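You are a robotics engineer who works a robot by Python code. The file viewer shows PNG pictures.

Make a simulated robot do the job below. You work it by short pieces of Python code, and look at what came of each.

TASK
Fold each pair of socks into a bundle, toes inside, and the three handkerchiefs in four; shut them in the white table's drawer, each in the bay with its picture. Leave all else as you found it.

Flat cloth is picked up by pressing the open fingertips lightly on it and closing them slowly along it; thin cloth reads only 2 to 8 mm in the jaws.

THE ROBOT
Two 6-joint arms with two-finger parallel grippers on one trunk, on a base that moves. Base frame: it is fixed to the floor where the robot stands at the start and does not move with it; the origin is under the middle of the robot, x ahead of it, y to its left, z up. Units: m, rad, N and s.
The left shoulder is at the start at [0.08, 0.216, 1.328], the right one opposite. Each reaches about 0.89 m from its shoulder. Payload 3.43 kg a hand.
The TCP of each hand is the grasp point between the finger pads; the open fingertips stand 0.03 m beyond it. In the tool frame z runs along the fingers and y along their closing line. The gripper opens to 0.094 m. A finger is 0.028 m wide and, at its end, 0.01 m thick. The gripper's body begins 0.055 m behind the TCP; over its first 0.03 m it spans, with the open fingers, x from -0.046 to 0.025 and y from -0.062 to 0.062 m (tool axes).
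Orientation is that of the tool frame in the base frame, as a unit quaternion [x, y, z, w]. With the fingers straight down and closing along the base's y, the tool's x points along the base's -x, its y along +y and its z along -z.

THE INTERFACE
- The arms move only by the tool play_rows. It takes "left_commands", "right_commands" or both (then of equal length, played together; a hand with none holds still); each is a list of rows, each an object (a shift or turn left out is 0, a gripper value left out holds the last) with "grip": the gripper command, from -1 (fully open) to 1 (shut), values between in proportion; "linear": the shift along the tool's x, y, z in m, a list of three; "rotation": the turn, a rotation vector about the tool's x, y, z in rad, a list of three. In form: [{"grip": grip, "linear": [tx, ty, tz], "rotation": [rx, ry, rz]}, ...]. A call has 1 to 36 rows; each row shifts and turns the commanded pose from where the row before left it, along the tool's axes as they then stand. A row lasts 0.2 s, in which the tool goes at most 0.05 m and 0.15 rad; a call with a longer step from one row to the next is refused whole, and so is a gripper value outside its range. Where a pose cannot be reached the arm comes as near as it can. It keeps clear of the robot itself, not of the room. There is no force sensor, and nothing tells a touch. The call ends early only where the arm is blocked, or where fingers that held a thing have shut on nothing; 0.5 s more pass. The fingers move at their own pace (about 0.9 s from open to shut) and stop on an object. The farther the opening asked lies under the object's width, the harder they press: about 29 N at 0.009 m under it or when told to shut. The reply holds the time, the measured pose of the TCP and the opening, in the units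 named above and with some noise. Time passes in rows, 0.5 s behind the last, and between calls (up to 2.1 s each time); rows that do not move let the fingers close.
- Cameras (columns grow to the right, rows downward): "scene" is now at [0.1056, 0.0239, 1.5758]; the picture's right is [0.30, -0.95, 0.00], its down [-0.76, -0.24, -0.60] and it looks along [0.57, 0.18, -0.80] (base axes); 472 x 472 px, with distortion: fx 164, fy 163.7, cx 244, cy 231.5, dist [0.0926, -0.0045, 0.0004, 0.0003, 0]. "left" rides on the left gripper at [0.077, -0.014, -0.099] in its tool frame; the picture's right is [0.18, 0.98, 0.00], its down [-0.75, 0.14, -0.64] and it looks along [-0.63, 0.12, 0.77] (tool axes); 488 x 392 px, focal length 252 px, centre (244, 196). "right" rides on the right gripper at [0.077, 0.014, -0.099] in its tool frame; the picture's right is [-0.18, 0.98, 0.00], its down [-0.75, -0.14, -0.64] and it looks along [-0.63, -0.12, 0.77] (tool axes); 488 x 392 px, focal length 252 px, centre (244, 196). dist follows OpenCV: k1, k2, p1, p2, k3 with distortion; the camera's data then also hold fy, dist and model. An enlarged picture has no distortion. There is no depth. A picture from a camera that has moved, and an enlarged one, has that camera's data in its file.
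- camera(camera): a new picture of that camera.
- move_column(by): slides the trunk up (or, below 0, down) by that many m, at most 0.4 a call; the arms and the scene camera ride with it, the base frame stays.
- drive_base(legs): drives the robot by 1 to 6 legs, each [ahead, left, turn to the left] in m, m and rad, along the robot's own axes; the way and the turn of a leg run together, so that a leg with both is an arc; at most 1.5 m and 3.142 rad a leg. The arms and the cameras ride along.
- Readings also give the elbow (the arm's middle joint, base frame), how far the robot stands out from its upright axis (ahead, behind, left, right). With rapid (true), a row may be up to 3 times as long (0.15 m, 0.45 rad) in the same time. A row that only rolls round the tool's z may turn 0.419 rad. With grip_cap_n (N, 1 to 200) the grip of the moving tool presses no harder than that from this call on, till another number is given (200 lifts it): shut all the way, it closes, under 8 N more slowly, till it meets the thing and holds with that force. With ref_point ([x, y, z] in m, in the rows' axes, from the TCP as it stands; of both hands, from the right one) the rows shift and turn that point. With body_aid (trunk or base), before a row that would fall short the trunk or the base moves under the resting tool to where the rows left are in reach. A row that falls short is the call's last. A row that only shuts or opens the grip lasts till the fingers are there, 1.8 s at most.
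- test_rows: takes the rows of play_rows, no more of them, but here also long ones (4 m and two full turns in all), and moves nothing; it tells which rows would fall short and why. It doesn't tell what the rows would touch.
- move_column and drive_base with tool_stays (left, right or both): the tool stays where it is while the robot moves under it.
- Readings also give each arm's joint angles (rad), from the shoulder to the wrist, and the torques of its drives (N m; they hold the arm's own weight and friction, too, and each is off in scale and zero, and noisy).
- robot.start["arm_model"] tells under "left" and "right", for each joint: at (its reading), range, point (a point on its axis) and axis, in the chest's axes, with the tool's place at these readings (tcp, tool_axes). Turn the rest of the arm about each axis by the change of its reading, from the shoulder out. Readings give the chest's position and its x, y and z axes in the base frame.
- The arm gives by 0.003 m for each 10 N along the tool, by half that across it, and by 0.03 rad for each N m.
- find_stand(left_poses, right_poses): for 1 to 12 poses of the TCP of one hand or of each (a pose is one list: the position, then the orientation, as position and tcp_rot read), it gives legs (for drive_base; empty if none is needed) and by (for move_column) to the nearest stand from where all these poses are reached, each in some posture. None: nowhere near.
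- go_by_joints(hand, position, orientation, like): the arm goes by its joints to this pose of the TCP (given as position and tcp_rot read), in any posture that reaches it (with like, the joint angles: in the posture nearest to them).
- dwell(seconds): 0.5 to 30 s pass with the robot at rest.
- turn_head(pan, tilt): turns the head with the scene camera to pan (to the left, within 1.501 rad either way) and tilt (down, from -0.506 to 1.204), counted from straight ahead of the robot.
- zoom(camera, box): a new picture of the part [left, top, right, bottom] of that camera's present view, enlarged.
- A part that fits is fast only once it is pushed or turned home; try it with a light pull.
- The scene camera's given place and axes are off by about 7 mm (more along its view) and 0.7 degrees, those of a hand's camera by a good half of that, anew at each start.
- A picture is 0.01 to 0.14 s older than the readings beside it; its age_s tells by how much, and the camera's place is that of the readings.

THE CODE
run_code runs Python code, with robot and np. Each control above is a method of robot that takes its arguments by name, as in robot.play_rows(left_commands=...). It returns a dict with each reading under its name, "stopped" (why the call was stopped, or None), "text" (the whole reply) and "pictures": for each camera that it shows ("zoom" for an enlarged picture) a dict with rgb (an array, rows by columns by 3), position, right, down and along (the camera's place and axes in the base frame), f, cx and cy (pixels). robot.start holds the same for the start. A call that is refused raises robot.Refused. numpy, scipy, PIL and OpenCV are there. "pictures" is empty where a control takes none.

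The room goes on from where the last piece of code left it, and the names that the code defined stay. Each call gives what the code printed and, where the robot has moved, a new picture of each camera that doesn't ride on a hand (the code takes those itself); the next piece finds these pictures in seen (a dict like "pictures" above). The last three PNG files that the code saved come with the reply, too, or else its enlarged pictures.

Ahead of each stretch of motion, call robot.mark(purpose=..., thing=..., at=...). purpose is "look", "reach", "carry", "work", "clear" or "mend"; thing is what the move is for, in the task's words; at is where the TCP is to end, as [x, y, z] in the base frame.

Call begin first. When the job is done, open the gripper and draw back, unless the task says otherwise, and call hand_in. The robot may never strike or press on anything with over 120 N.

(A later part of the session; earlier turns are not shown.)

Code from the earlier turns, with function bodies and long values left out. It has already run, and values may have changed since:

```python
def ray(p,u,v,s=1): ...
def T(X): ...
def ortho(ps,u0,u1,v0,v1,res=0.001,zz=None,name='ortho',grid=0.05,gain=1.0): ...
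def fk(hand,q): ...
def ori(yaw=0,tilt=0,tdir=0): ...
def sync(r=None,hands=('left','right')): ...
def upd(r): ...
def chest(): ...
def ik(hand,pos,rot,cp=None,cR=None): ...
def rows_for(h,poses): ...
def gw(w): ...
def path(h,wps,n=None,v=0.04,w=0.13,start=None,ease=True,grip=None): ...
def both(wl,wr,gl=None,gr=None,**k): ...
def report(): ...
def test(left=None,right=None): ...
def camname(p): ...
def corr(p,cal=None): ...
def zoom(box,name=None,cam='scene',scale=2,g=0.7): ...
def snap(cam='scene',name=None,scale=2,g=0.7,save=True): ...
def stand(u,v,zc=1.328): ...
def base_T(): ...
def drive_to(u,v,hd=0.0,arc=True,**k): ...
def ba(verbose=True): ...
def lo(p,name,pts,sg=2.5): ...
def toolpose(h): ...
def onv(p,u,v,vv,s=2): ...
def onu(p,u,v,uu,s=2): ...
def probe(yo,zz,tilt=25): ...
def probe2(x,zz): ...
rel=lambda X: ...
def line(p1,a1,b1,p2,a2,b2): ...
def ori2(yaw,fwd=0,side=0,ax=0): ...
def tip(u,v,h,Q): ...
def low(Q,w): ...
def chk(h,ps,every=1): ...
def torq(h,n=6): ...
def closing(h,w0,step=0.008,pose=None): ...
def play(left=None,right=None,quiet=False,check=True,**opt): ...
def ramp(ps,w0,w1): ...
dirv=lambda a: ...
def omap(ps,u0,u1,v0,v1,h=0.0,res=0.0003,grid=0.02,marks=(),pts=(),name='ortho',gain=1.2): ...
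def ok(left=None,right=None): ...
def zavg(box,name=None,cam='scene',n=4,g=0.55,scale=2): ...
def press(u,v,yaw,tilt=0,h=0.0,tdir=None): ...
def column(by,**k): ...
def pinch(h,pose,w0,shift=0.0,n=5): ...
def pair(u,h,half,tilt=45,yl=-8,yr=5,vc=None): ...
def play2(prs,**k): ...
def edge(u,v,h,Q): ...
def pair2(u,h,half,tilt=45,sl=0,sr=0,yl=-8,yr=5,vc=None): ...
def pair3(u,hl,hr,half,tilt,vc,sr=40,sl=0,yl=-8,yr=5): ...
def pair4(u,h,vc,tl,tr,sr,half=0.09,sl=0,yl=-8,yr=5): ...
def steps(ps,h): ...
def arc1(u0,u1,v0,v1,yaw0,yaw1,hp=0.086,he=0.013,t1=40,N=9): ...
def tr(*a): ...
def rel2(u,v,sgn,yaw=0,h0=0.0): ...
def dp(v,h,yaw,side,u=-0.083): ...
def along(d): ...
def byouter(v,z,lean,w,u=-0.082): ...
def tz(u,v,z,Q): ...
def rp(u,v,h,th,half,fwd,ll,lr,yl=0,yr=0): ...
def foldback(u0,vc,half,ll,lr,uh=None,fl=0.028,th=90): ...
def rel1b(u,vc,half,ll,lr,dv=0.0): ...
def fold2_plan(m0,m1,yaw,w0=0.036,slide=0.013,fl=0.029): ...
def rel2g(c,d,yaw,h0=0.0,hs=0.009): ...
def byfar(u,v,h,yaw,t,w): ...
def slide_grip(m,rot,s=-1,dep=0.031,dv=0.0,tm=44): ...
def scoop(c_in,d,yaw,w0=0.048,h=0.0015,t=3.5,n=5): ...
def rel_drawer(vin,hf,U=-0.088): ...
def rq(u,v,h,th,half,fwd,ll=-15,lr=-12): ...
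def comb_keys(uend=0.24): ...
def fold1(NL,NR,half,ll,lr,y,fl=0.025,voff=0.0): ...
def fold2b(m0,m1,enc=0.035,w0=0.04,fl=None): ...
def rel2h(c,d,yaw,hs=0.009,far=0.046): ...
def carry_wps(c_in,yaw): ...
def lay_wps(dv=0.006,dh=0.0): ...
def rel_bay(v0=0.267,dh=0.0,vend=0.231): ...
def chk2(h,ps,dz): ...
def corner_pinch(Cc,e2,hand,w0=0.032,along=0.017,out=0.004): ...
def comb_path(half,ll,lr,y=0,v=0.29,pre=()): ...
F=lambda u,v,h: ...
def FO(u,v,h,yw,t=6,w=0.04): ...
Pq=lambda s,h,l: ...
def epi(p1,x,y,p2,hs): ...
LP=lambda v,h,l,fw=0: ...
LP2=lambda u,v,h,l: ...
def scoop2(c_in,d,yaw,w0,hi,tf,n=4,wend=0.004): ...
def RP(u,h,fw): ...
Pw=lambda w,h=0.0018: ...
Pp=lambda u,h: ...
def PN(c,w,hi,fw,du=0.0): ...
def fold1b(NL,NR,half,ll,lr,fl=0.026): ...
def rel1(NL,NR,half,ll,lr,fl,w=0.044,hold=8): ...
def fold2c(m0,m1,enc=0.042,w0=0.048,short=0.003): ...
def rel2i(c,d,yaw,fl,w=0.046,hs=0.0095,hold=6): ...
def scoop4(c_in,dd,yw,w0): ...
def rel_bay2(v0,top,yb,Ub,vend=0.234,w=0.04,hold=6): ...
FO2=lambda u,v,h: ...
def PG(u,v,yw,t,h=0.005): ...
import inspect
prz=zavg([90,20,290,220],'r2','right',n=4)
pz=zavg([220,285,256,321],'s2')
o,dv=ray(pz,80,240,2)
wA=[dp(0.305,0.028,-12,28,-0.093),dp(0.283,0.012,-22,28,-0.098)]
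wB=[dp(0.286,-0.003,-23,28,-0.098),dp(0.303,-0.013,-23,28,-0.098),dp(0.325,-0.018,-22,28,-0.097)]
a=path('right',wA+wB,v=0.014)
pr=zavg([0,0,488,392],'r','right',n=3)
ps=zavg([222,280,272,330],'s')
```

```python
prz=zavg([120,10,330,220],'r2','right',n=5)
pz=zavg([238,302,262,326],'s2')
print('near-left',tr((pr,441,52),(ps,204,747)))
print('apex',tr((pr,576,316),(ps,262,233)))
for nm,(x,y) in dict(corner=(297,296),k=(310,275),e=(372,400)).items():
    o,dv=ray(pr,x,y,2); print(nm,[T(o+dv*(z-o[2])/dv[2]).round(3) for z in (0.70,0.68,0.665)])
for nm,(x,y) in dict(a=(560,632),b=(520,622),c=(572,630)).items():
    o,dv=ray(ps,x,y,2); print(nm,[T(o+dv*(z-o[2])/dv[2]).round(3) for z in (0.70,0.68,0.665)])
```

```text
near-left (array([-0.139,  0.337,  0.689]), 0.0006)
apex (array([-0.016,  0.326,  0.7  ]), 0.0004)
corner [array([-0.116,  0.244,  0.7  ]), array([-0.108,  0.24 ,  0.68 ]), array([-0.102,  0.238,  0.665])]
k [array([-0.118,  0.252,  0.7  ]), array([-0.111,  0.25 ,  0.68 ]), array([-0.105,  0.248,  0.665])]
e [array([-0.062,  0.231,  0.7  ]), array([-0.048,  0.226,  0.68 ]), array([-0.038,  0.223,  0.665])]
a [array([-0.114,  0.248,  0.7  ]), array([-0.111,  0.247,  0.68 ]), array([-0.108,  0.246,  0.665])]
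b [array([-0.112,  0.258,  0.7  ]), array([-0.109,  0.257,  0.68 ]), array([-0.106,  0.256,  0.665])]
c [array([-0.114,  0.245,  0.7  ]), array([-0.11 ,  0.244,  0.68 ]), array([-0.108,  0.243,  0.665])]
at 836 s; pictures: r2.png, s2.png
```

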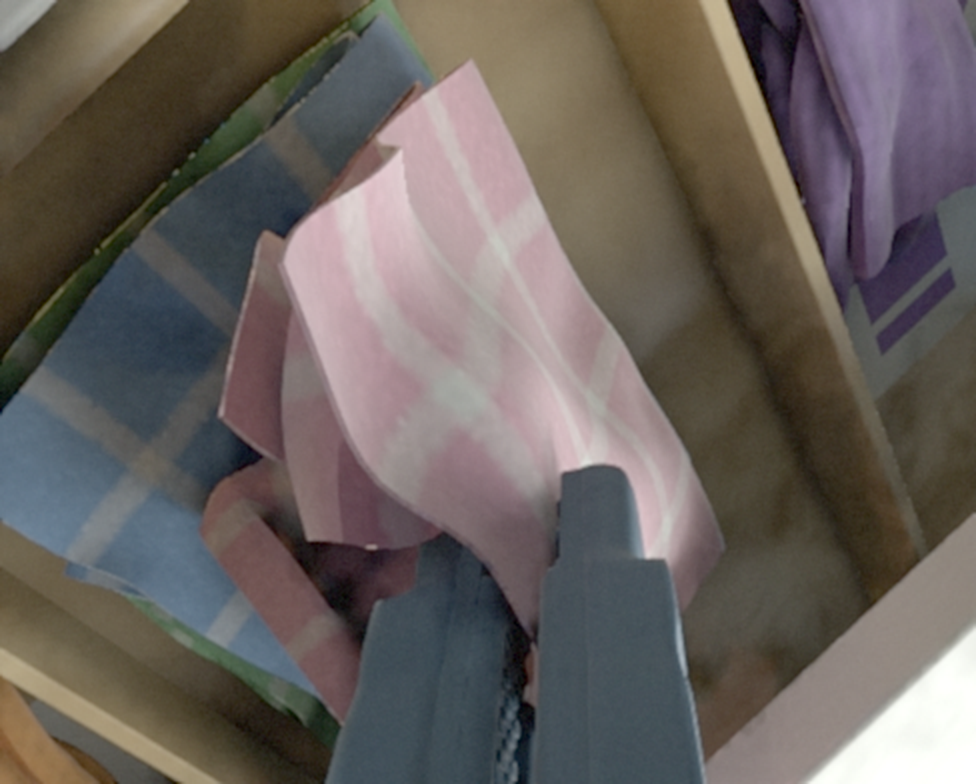

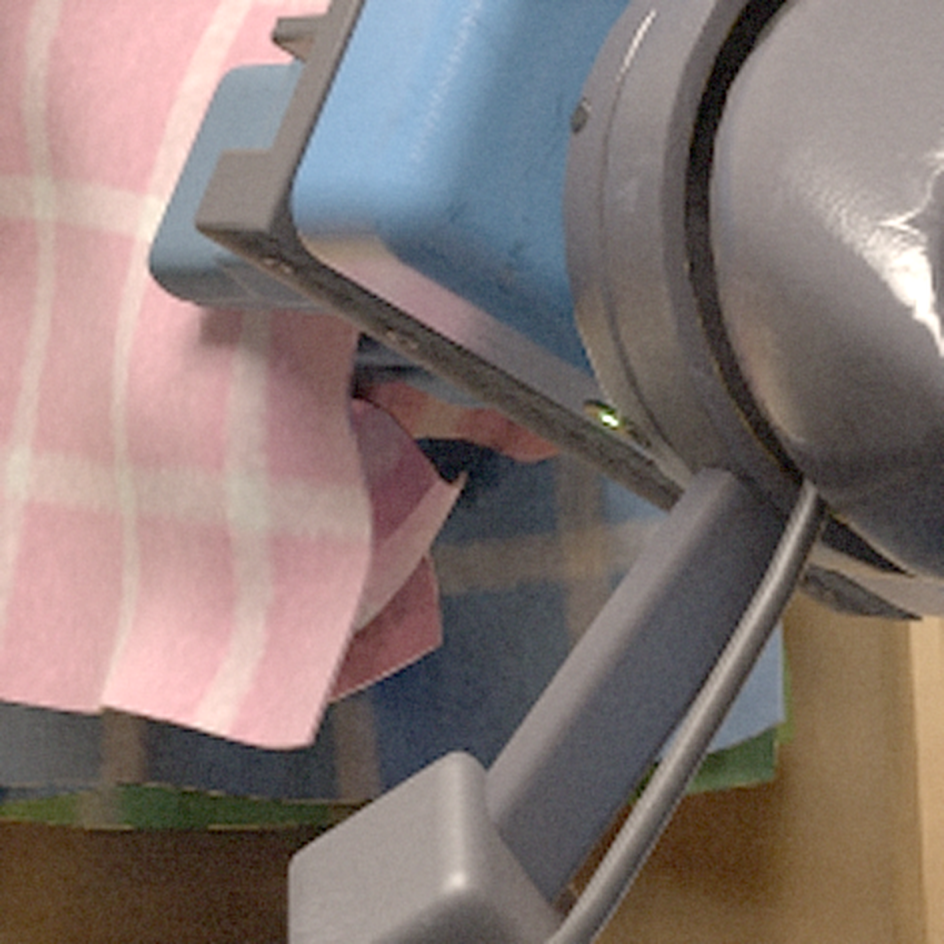

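```python
w=[dp(0.283,0.019,-23,28,-0.103),dp(0.260,0.028,-23,28,-0.118),dp(0.255,0.012,-23,28,-0.121),dp(0.266,-0.006,-23,28,-0.119),dp(0.29,-0.018,-23,28,-0.108),dp(0.32,-0.024,-22,28,-0.095)]
a=path('right',w,v=0.012); print(len(a),ok(None,a))
robot.mark(purpose='mend',thing='pink handkerchief',at=list(w[-1][0]))
play(right=a)
pr=zavg([0,0,488,392],'r','right',n=3)
prz=zavg([90,10,330,250],'r2','right',n=5)
ps=zavg([218,280,268,330],'s')
```

```text
14 (True, 'every row is in reach')
left T [0.053  0.5801 0.8871] err mm [ 0.3  0.1 -0. ] rot 0.009 w 0.044 q [0.215, -0.037, 0.0, 2.117, 0.049, -1.84, 0.681] tq [-0.82, 7.64, -0.12, 6.34, 0.01, 0.24, 0.06]
right T [-0.0986  0.3059  0.7617] err mm [ 1.7 -1.   1.2] rot 0.005 w 0.0092 q [-0.677, -0.375, 0.0, 1.957, 0.248, -1.155, 1.012] tq [-0.25, 1.28, -0.21, 6.24, 0.19, 0.52, 0.1]
t 839.1 chest [-0.3869  0.2937  1.327 ] hd 0.004 stopped None
at 839 s; pictures: scene, r.png, r2.png, s.png
```

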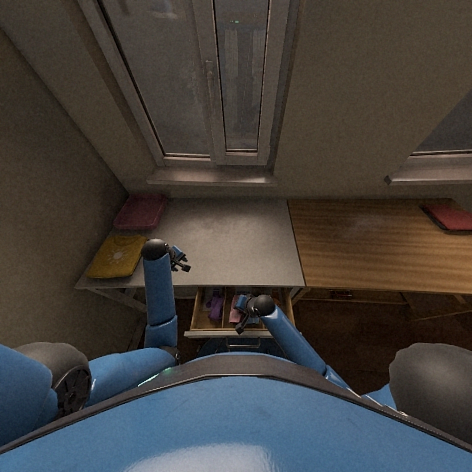

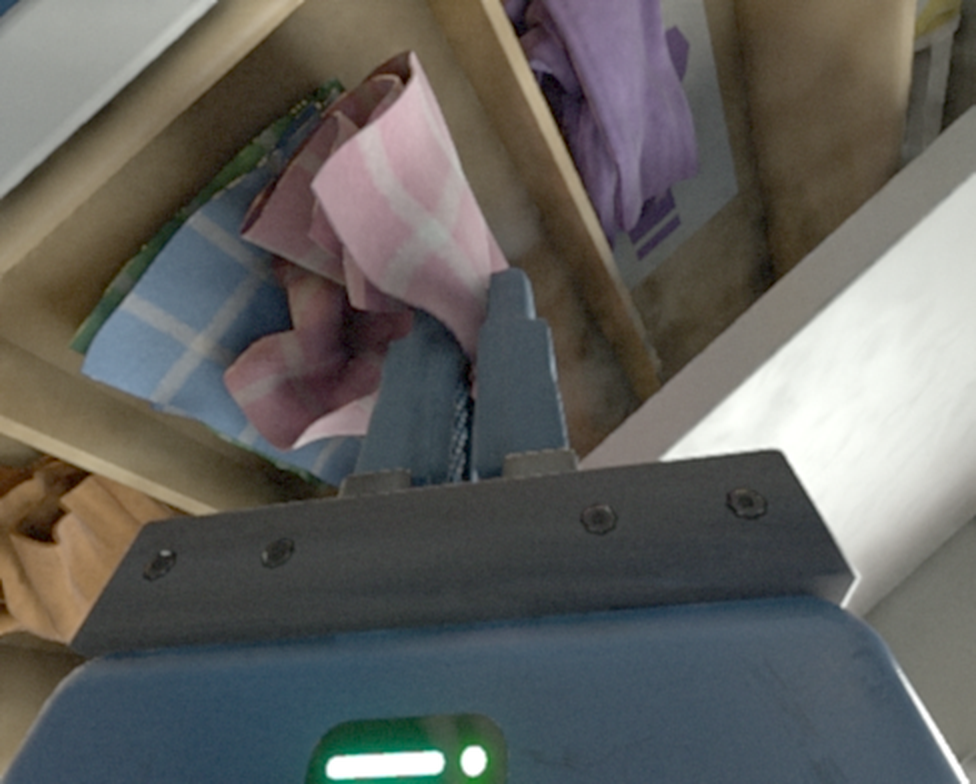

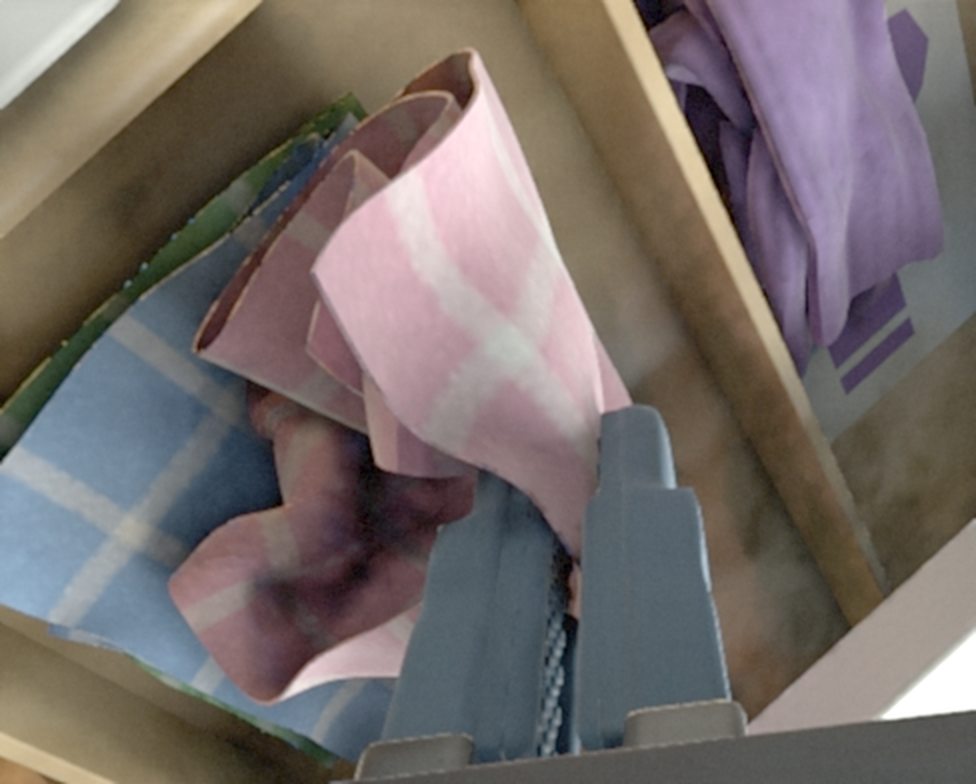

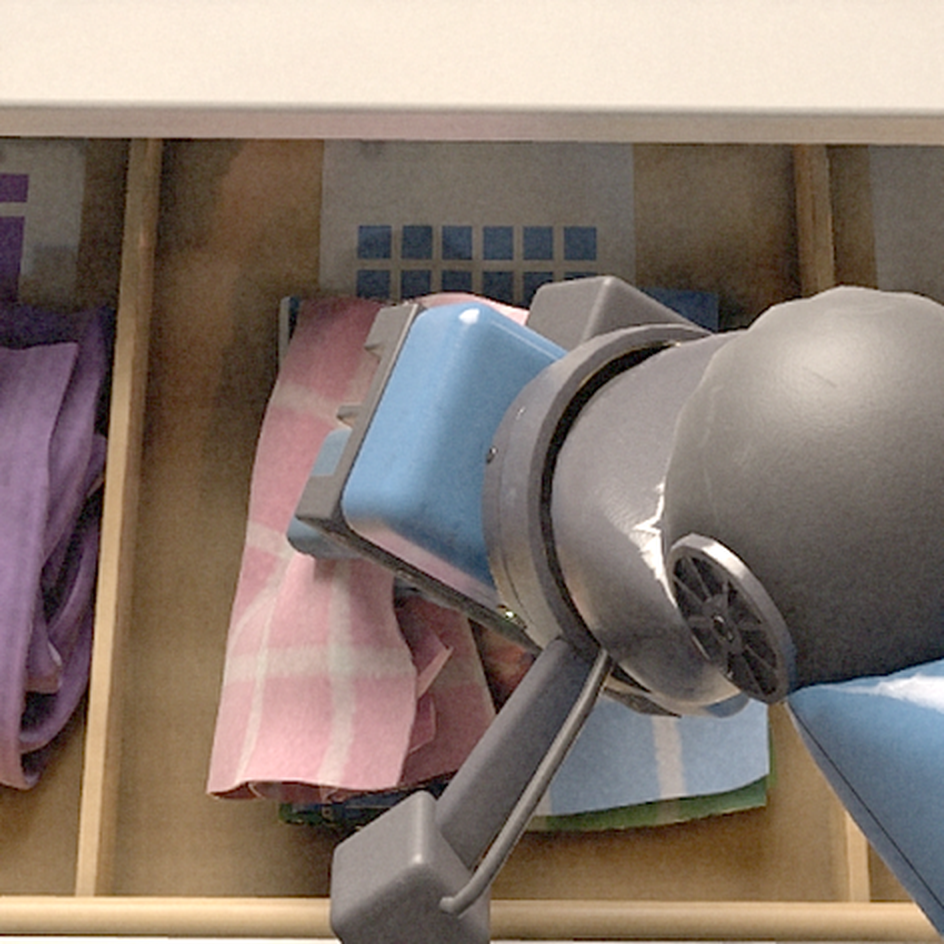

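```python
pz=zavg([230,300,260,330],'s2')
print('P1',tr((prz,470,50),(ps,208,793)))
print('bend',tr((prz,197,350),(ps,497,712)))
print('top corner',tr((prz,314,270),(ps,400,787)))
print('l2 corner',tr((prz,309,346),(ps,437,735)))
print('l3 corner',tr((prz,378,470),(ps,452,652)))
for nm,(x,y) in dict(P2=(168,585),k=(283,505),k2=(255,420),e=(270,702)).items():
    o,dv=ray(prz,x,y,2); print(nm,[T(o+dv*(z-o[2])/dv[2]).round(3) for z in (0.70,0.68,0.665)])
```

```text
P1 (array([-0.15 ,  0.354,  0.694]), 0.0008)
bend (array([-0.129,  0.28 ,  0.651]), 0.0044)
top corner (array([-0.159,  0.306,  0.765]), 0.0005)
l2 corner (array([-0.143,  0.298,  0.729]), 0.0009)
l3 corner (array([-0.127,  0.294,  0.742]), 0.0001)
P2 [array([-0.118,  0.246,  0.7  ]), array([-0.109,  0.238,  0.68 ]), array([-0.103,  0.233,  0.665])]
k [array([-0.114,  0.272,  0.7  ]), array([-0.105,  0.268,  0.68 ]), array([-0.099,  0.265,  0.665])]
k2 [array([-0.13 ,  0.281,  0.7  ]), array([-0.123,  0.278,  0.68 ]), array([-0.118,  0.276,  0.665])]
e [array([-0.082,  0.236,  0.7  ]), array([-0.069,  0.228,  0.68 ]), array([-0.06 ,  0.221,  0.665])]
at 839 s; pictures: s2.png
```

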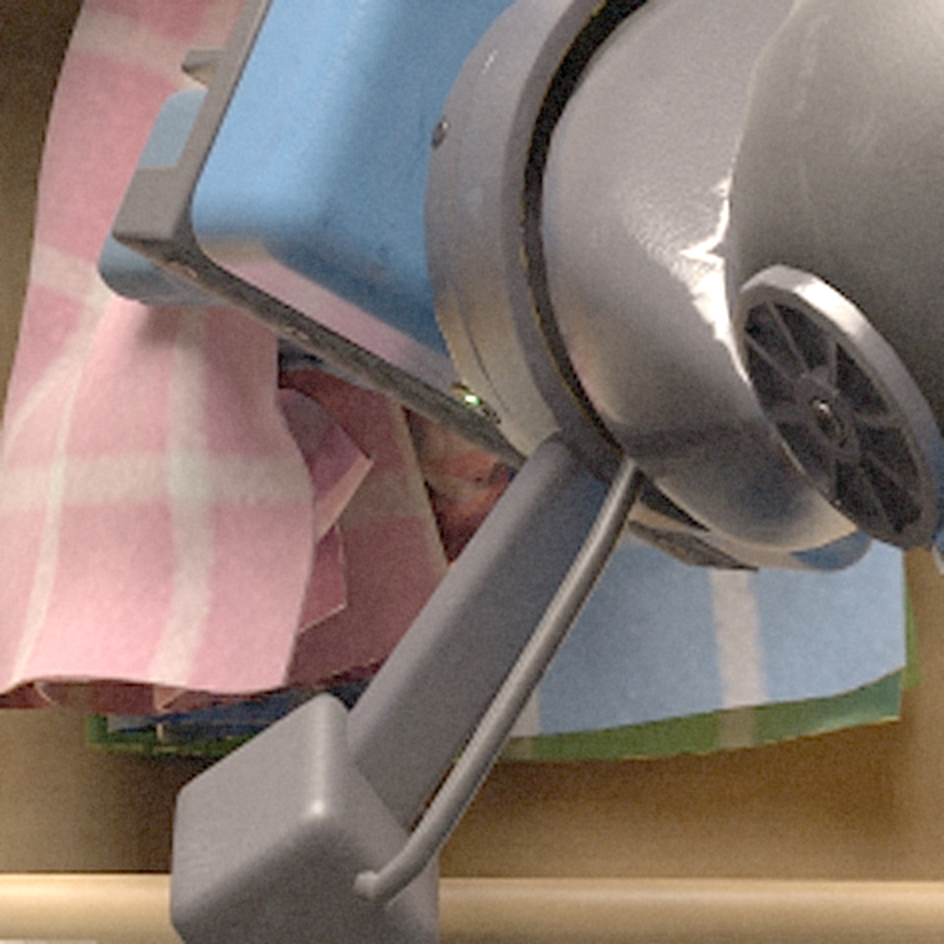

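```python
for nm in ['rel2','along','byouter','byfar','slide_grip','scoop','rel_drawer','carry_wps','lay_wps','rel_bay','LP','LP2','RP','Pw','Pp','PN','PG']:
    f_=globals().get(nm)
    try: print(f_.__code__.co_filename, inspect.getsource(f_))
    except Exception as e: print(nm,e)
print([j['range'] for j in robot.start['arm_model']['right']['joints']] if 'joints' in robot.start['arm_model']['right'] else robot.start['arm_model']['right'])
```

```text
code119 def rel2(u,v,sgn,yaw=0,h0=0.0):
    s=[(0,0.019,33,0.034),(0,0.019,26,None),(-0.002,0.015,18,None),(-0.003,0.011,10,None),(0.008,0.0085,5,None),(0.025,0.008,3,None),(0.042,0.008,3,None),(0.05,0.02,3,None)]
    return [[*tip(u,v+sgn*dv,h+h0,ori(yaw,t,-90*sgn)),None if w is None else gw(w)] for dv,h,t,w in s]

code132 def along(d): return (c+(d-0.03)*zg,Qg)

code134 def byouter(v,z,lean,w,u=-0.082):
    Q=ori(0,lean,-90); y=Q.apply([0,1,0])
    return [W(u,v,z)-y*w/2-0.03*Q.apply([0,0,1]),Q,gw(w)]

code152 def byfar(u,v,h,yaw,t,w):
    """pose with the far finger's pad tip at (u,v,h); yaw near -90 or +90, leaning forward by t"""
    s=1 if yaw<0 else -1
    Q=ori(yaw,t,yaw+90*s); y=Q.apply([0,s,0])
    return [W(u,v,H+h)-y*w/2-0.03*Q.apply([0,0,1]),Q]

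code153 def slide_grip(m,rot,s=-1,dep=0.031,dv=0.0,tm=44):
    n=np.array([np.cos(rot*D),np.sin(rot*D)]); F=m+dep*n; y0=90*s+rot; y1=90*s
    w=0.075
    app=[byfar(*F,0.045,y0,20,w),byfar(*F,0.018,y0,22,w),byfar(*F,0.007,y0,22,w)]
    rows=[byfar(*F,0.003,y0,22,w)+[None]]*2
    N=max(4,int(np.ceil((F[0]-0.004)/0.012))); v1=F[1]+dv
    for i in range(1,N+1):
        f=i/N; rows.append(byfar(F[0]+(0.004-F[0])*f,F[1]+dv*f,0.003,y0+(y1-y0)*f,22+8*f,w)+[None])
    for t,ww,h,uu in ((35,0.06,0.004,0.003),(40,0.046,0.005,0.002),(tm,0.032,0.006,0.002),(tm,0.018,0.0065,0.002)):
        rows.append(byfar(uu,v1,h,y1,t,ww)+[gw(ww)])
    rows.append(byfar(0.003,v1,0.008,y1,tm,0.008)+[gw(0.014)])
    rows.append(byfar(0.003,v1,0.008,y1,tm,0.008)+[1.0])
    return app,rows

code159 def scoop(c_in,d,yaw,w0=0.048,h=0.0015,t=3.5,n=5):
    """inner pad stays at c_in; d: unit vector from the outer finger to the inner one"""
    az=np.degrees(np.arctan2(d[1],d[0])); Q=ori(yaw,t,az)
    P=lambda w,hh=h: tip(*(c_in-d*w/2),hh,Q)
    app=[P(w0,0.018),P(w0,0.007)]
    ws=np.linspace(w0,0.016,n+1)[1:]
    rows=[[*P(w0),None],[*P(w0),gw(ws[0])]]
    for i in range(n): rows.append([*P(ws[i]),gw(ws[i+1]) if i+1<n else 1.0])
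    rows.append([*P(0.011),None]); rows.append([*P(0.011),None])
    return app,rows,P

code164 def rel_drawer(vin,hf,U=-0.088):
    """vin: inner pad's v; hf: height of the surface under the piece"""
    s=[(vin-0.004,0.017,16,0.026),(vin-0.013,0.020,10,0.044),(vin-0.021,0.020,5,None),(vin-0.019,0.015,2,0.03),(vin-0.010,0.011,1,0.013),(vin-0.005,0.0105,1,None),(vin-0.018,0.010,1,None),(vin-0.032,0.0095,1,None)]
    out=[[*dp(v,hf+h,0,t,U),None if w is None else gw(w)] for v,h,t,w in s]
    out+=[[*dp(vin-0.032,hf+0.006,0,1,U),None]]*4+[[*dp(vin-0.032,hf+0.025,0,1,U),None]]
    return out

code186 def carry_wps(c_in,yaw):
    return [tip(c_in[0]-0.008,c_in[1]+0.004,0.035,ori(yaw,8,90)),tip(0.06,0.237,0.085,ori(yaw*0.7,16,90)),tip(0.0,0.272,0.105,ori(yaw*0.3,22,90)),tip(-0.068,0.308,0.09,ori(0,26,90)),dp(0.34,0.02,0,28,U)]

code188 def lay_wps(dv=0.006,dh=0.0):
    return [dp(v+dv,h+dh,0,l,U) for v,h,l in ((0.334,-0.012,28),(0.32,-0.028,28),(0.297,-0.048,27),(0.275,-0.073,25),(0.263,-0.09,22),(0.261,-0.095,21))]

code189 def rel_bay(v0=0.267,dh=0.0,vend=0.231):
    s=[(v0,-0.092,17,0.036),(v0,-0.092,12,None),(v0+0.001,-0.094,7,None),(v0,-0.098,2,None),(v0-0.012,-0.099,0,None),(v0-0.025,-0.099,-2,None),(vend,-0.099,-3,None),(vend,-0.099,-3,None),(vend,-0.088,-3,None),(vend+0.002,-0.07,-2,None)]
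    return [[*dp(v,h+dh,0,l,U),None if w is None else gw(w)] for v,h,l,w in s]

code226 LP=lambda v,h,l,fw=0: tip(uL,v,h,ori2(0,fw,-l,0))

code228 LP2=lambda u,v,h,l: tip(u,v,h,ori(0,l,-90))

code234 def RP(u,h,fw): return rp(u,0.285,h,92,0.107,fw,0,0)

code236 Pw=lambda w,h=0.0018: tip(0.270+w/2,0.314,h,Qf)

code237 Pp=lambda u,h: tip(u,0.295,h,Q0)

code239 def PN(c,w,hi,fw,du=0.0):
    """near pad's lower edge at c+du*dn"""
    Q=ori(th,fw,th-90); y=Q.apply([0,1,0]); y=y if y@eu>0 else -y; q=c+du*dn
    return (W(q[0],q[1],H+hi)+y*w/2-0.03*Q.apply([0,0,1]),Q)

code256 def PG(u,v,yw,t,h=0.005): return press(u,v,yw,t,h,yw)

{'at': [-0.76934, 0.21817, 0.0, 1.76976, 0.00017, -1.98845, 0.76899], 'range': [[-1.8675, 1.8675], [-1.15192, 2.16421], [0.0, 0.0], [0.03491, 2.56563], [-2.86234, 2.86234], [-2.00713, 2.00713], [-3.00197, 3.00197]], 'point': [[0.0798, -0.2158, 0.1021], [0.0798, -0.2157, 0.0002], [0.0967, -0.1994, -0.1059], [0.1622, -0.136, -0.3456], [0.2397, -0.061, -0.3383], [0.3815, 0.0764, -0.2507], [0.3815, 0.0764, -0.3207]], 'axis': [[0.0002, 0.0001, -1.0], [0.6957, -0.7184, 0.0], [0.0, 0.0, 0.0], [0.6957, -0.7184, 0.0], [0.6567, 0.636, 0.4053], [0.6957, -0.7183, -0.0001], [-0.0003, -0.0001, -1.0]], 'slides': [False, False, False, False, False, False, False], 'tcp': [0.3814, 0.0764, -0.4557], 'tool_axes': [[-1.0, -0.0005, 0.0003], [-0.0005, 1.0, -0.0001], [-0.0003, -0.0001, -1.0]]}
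at 839 s; pictures: none, as the robot has not moved
```

```python
w=[dp(0.321,0.025,-22,28,-0.094),dp(0.32,0.08,-26,27,-0.07),dp(0.318,0.088,-31,26,-0.025),dp(0.31,0.07,-34,26,-0.008),dp(0.29,0.042,-35,27,-0.02),dp(0.272,0.022,-35,28,-0.033)]
a=path('right',w,v=0.02); print(len(a),ok(None,a)); chk('right',a,3)
robot.mark(purpose='mend',thing='pink handkerchief',at=list(w[-1][0]))
play(right=a)
pr=zavg([0,0,488,392],'r','right',n=3)
ps=zavg([218,265,278,325],'s')
```

```text
14 (True, 'every row is in reach')
0 [-0.1    0.307  0.77 ] [-0.68 -0.38  1.99 -0.25 -1.18 -1.03] 0.435 el [-0.38  0.02  0.98]
3 [-0.096  0.308  0.828] [-0.68 -0.36  2.16 -0.22 -1.36 -1.09] 0.388 el [-0.38  0.02  0.98]
6 [-0.064  0.308  0.869] [-0.63 -0.27  2.22 -0.2  -1.53 -1.15] 0.371 el [-0.35  0.04  0.97]
9 [-0.015  0.299  0.854] [-0.54 -0.18  2.11 -0.19 -1.51 -1.17] 0.403 el [-0.33  0.06  0.96]
12 [-0.037  0.266  0.813] [-0.47 -0.32  2.08 -0.23 -1.33 -1.08] 0.411 el [-0.38  0.04  0.97]
13 [-0.041  0.26   0.806] [-0.45 -0.34  2.07 -0.24 -1.3  -1.05] 0.412 el [-0.38  0.04  0.97]
left T [0.053  0.5801 0.8872] err mm [0.3 0.1 0.1] rot 0.009 w 0.044 q [0.215, -0.037, 0.0, 2.117, 0.049, -1.84, 0.681] tq [-0.88, 7.54, -0.08, 6.46, -0.02, 0.24, 0.05]
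right T [-0.0396  0.2587  0.8079] err mm [ 1.5 -1.8  1.4] rot 0.006 w 0.0092 q [-0.447, -0.335, 0.0, 2.075, 0.234, -1.314, 1.051] tq [-0.52, 1.71, 0.05, 5.76, 0.2, 0.74, 0.07]
t 842.4 chest [-0.387   0.2938  1.327 ] hd 0.004 stopped None
at 843 s; pictures: scene, r.png, s.png
```

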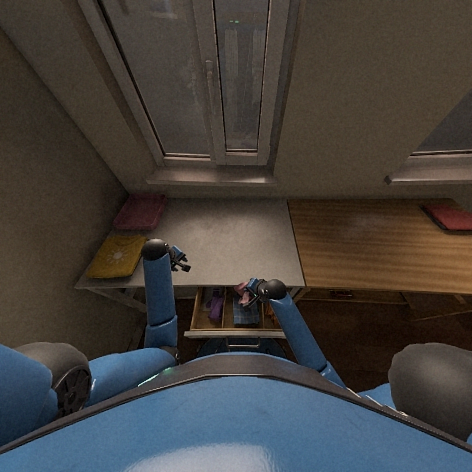

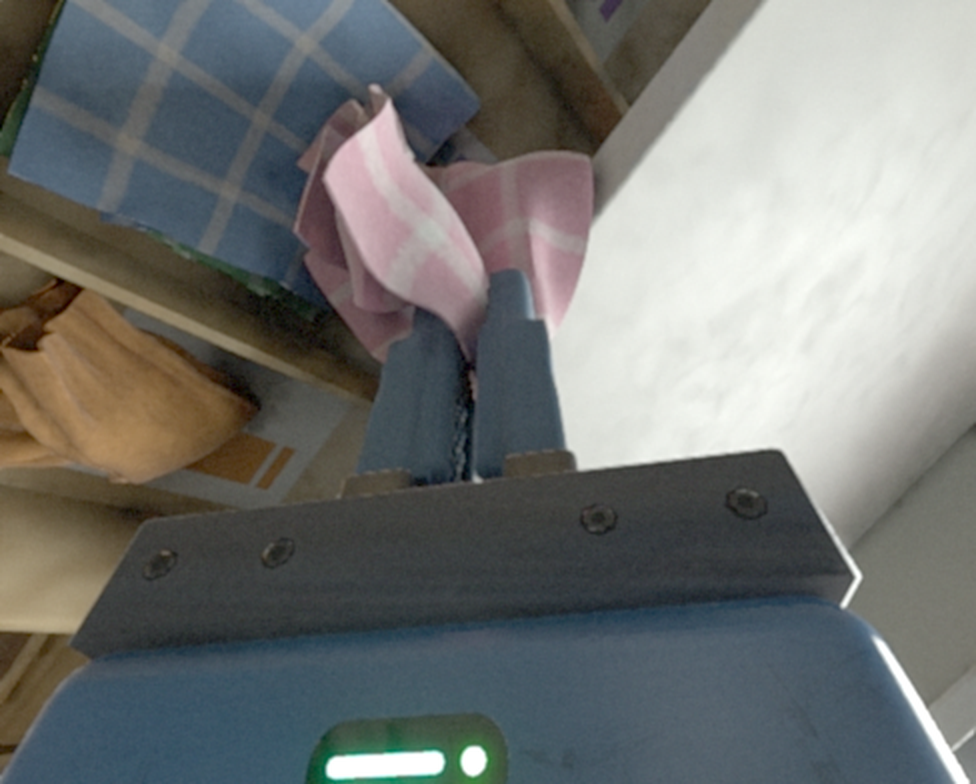

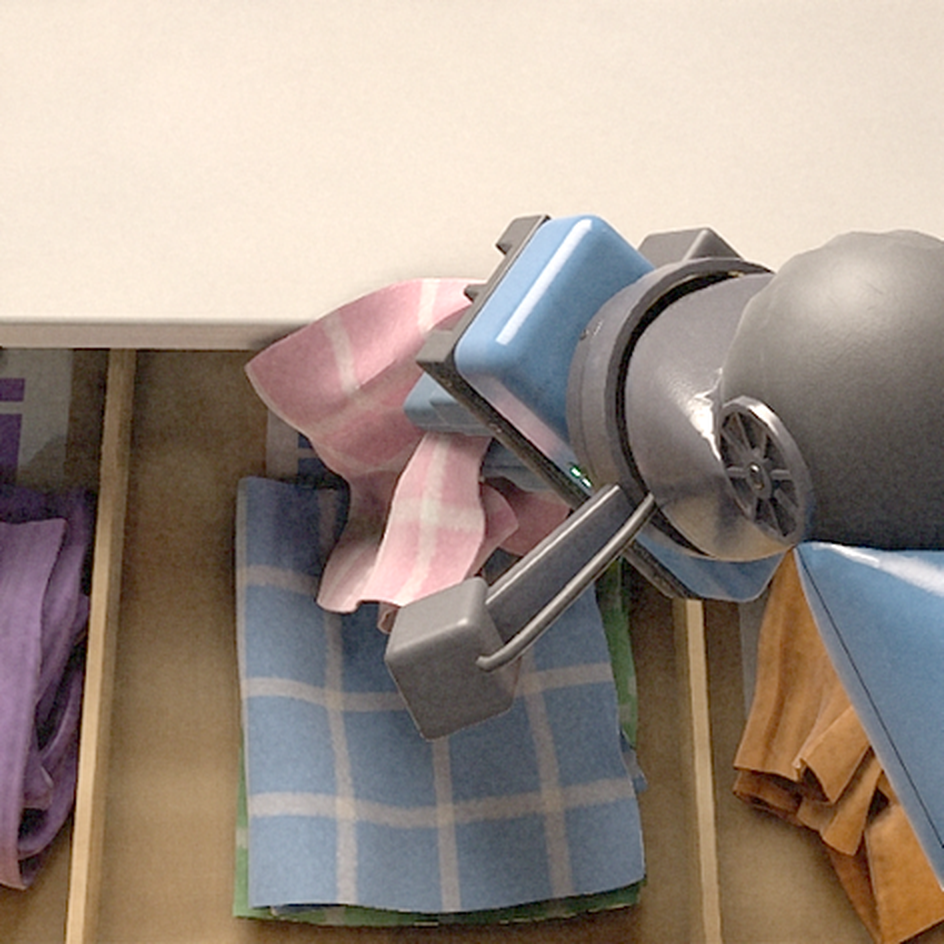

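```python
w=[dp(0.278,0.07,-35,28,-0.036),dp(0.29,0.118,-35,30,-0.02),dp(0.30,0.122,-35,30,0.012)]
a=path('right',w,v=0.022); print(len(a),ok(None,a))
robot.mark(purpose='mend',thing='pink handkerchief',at=list(w[-1][0]))
play(right=a)
pr=zavg([0,0,488,392],'r','right',n=3)
ps=zavg([215,255,275,315],'s')
```

```text
8 (True, 'every row is in reach')
left T [0.0531 0.5801 0.8871] err mm [ 0.4  0.1 -0. ] rot 0.009 w 0.044 q [0.215, -0.037, 0.0, 2.117, 0.049, -1.84, 0.681] tq [-0.78, 7.75, -0.1, 6.29, 0.03, 0.24, 0.05]
right T [0.0049 0.2858 0.9077] err mm [ 1.5 -1.9  1.7] rot 0.003 w 0.0092 q [-0.452, -0.141, 0.0, 2.222, 0.243, -1.613, 1.136] tq [-0.36, 4.05, -0.12, 5.41, 0.18, 0.8, 0.01]
t 845.1 chest [-0.3869  0.2937  1.327 ] hd 0.004 stopped None
at 846 s; pictures: scene, r.png, s.png
```

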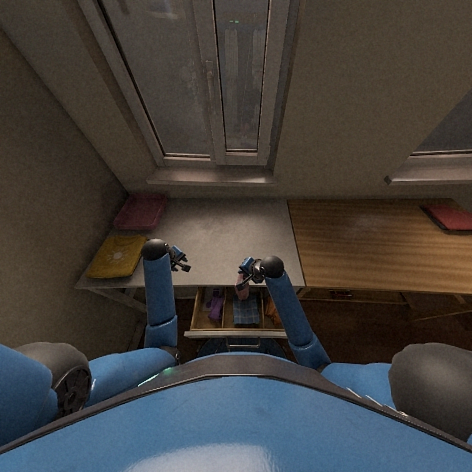

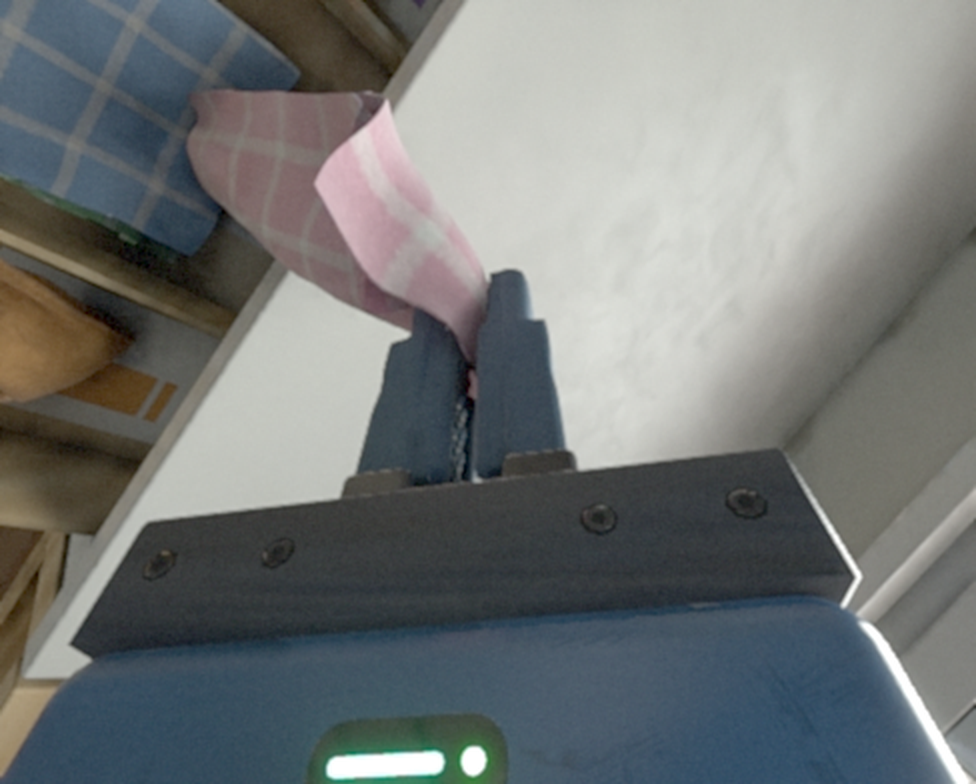

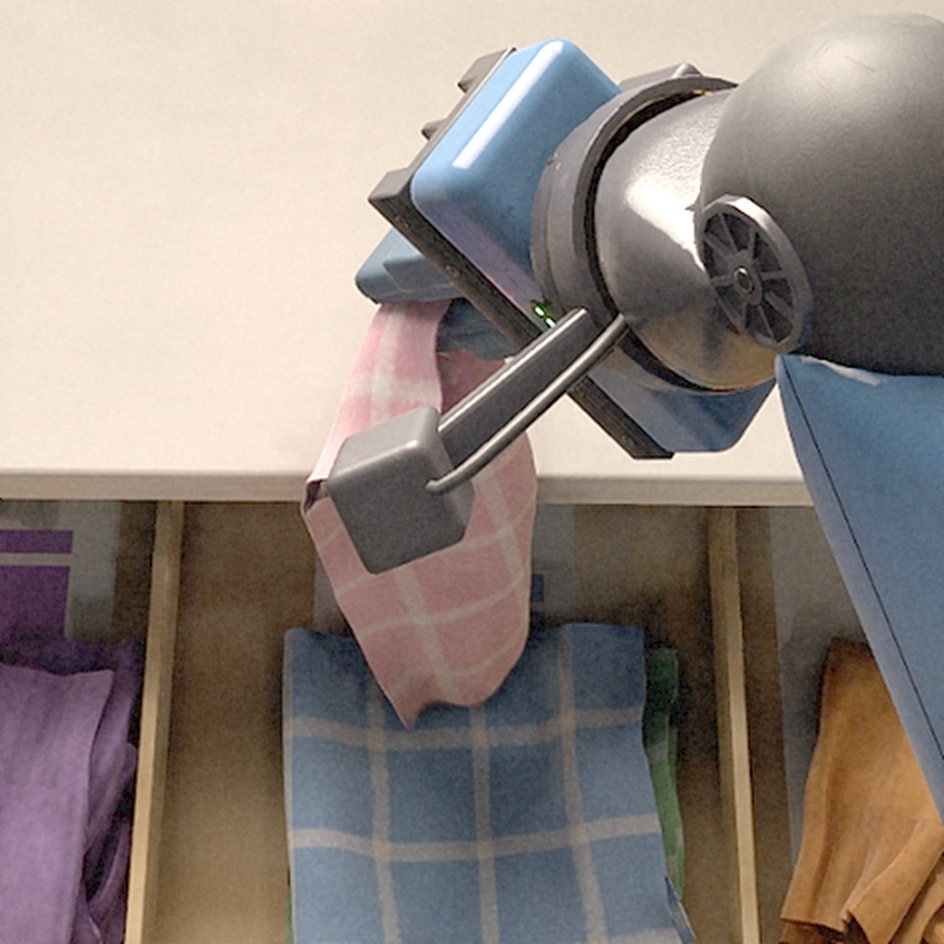

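```python
prz=zavg([70,20,290,220],'r2','right',n=5)
pz=zavg([226,270,260,304],'s2')
print('low corner',tr((pr,190,97),(ps,408,726)))
print('fold',tr((pr,358,94),(ps,303,512)))
```

```text
low corner (array([-0.059,  0.298,  0.691]), 0.0018)
fold (array([-0.032,  0.33 ,  0.82 ]), 0.0005)
at 846 s; pictures: r2.png, s2.png
```

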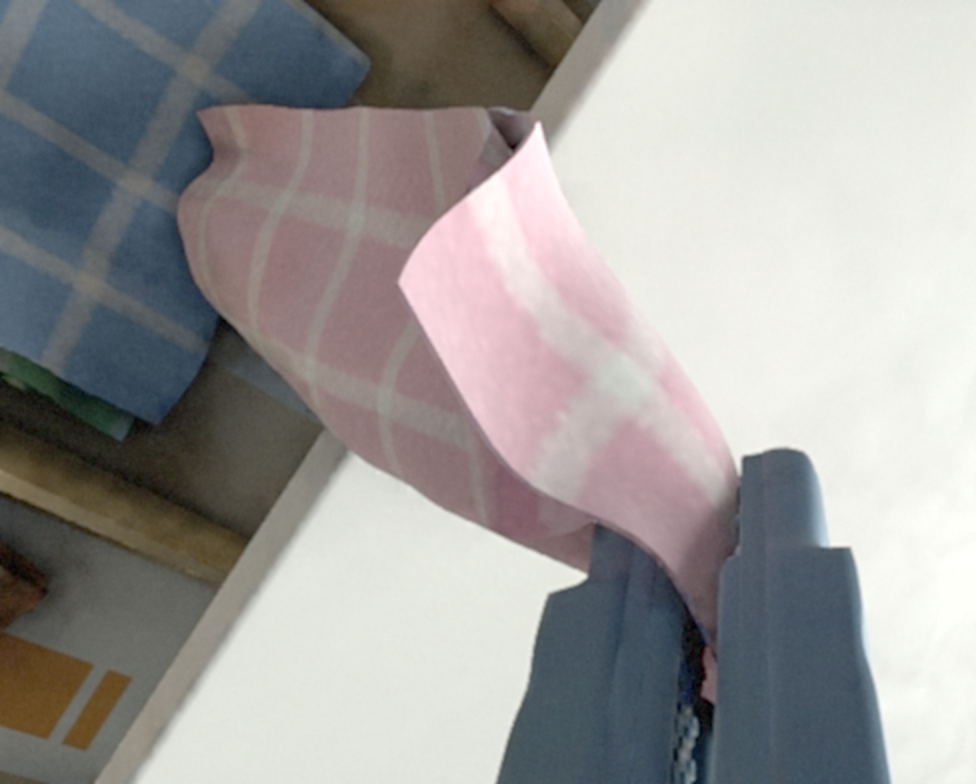

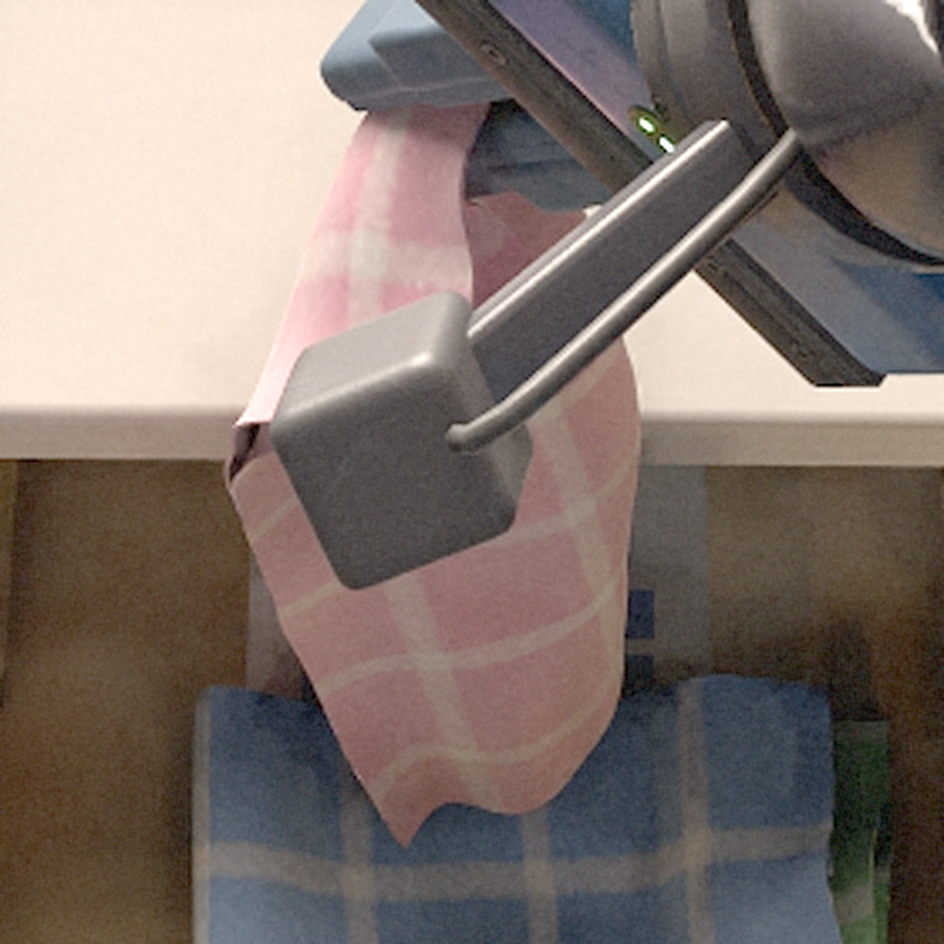

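```python
tg=tip(0.15,0.40,0.30,ori(-70,32,20))
robot.mark(purpose='mend',thing='pink handkerchief',at=list(tg[0]))
column(0.082)
a=path('right',[tip(0.06,0.33,0.275,ori(-48,31,42)),tg],v=0.03); print(len(a),ok(None,a)); chk('right',a,3)
play(right=a)
pr=zavg([0,0,488,392],'r','right',n=3)
ps=zavg([195,215,285,305],'s')
```

```text
left T [0.0531 0.5803 0.9693] err mm [0.4 0.3 0.2] rot 0.009 w 0.044 q [0.215, -0.035, 0.0, 2.119, 0.049, -1.843, 0.681] tq [-0.8, 7.9, -0.03, 6.54, 0.02, 0.16, 0.09]
right T [0.0047 0.2862 0.9887] err mm [ 1.3 -1.5  0.7] rot 0.003 w 0.0092 q [-0.454, -0.141, 0.0, 2.22, 0.241, -1.611, 1.138] tq [-0.25, 5.0, -0.05, 5.94, 0.23, 0.63, 0.04]
t 847.5 chest [-0.3869  0.2937  1.4084] hd 0.004 stopped None
8 (True, 'every row is in reach')
0 [0.01  0.292 1.003] [-0.47 -0.11  2.24 -0.22 -1.64 -1.19] 0.365 el [-0.31  0.08  1.04]
3 [0.057 0.326 1.063] [-0.57  0.1   2.21 -0.06 -1.77 -1.48] 0.375 el [-0.24  0.12  1.05]
6 [0.122 0.383 1.083] [-0.67  0.34  1.94  0.15 -1.74 -1.78] 0.447 el [-0.18  0.18  1.08]
7 [0.135 0.395 1.083] [-0.68  0.38  1.87  0.18 -1.72 -1.83] 0.464 el [-0.18  0.19  1.09]
left T [0.0528 0.5798 0.9698] err mm [ 0.1 -0.2  0.7] rot 0.009 w 0.044 q [0.215, -0.037, 0.0, 2.121, 0.049, -1.843, 0.681] tq [-0.76, 7.94, -0.12, 6.37, 0.02, 0.24, 0.07]
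right T [0.1357 0.3934 1.0849] err mm [ 0.7 -1.1  1.5] rot 0.005 w 0.009 q [-0.682, 0.384, 0.0, 1.873, -0.18, -1.721, 1.829] tq [0.1, 12.2, -0.3, 5.57, -0.11, 0.81, -0.03]
t 849.7 chest [-0.3871  0.2935  1.4085] hd 0.004 stopped None
at 850 s; pictures: scene, r.png, s.png
```

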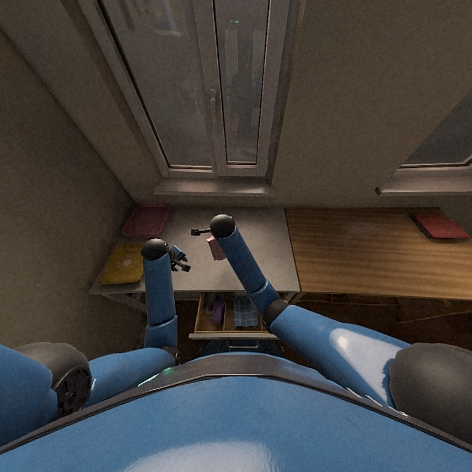

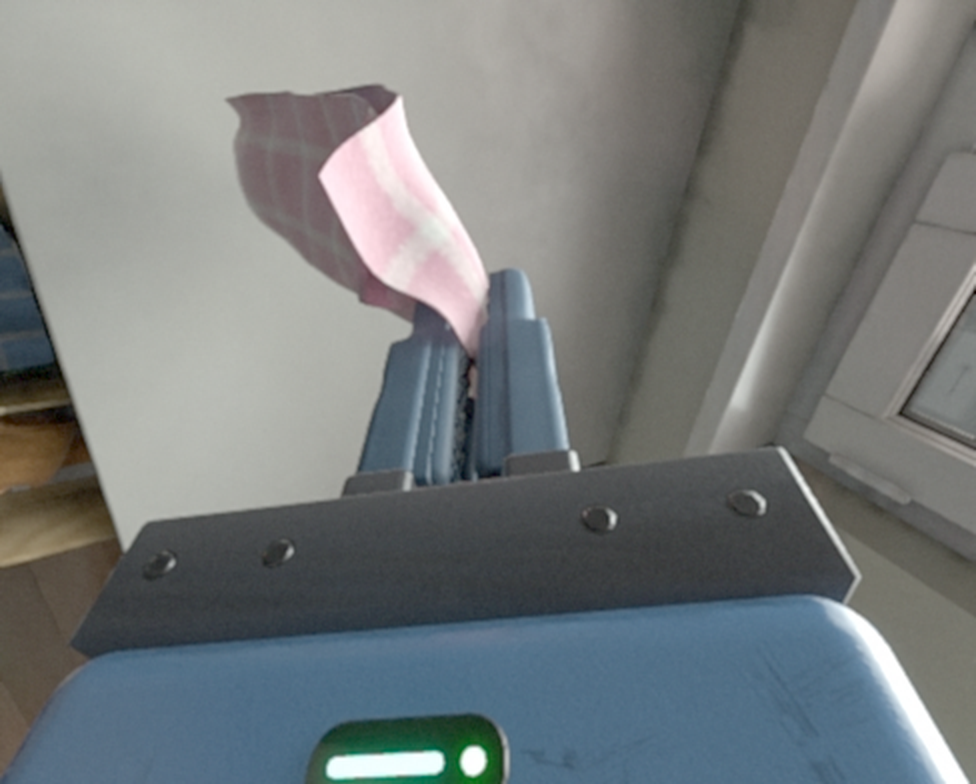

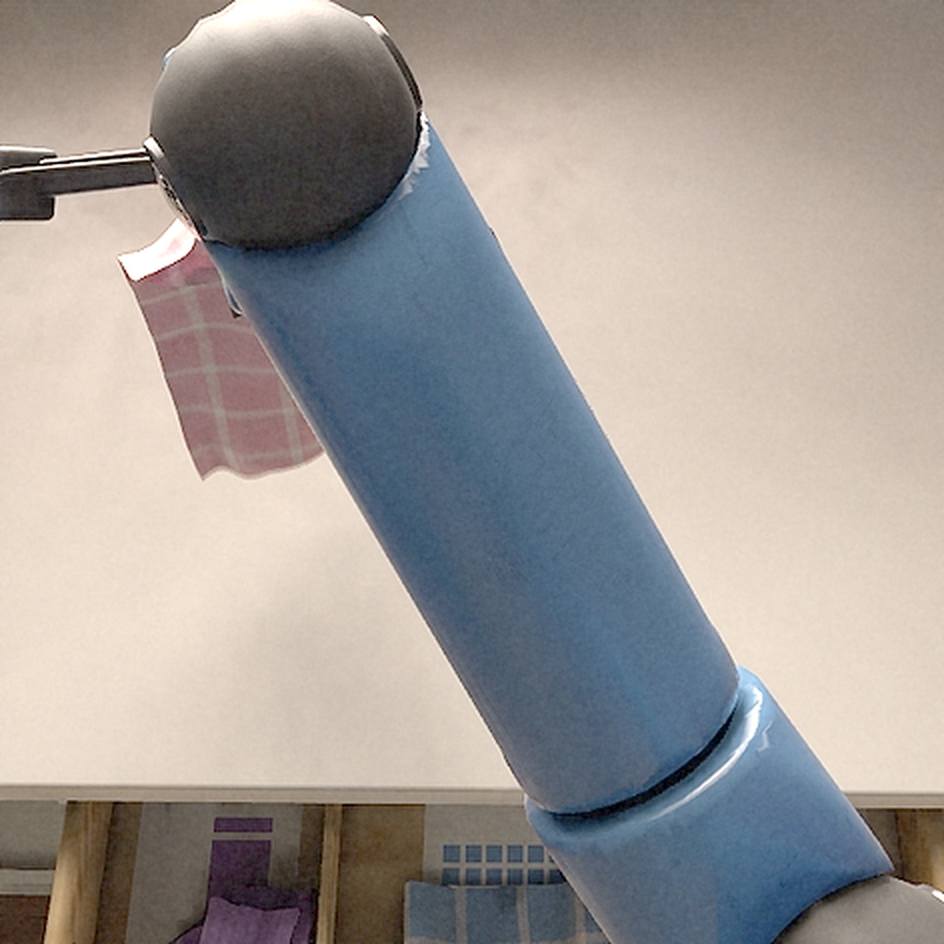

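```python
prz=zavg([90,20,270,200],'r2','right',n=6,g=0.45)
pz=zavg([200,228,240,268],'s2')
print('D',tr((pr,226,99),(ps,203,480)))
print('C',tr((pr,319,176),(ps,132,282)))
print('bend',tr((pr,400,95),(ps,118,257)))
```

```text
D (array([0.113, 0.44 , 0.871]), 0.0004)
C (array([0.099, 0.438, 1.074]), 0.0014)
bend (array([0.127, 0.452, 1.049]), 0.0004)
at 851 s; pictures: r2.png, s2.png
```

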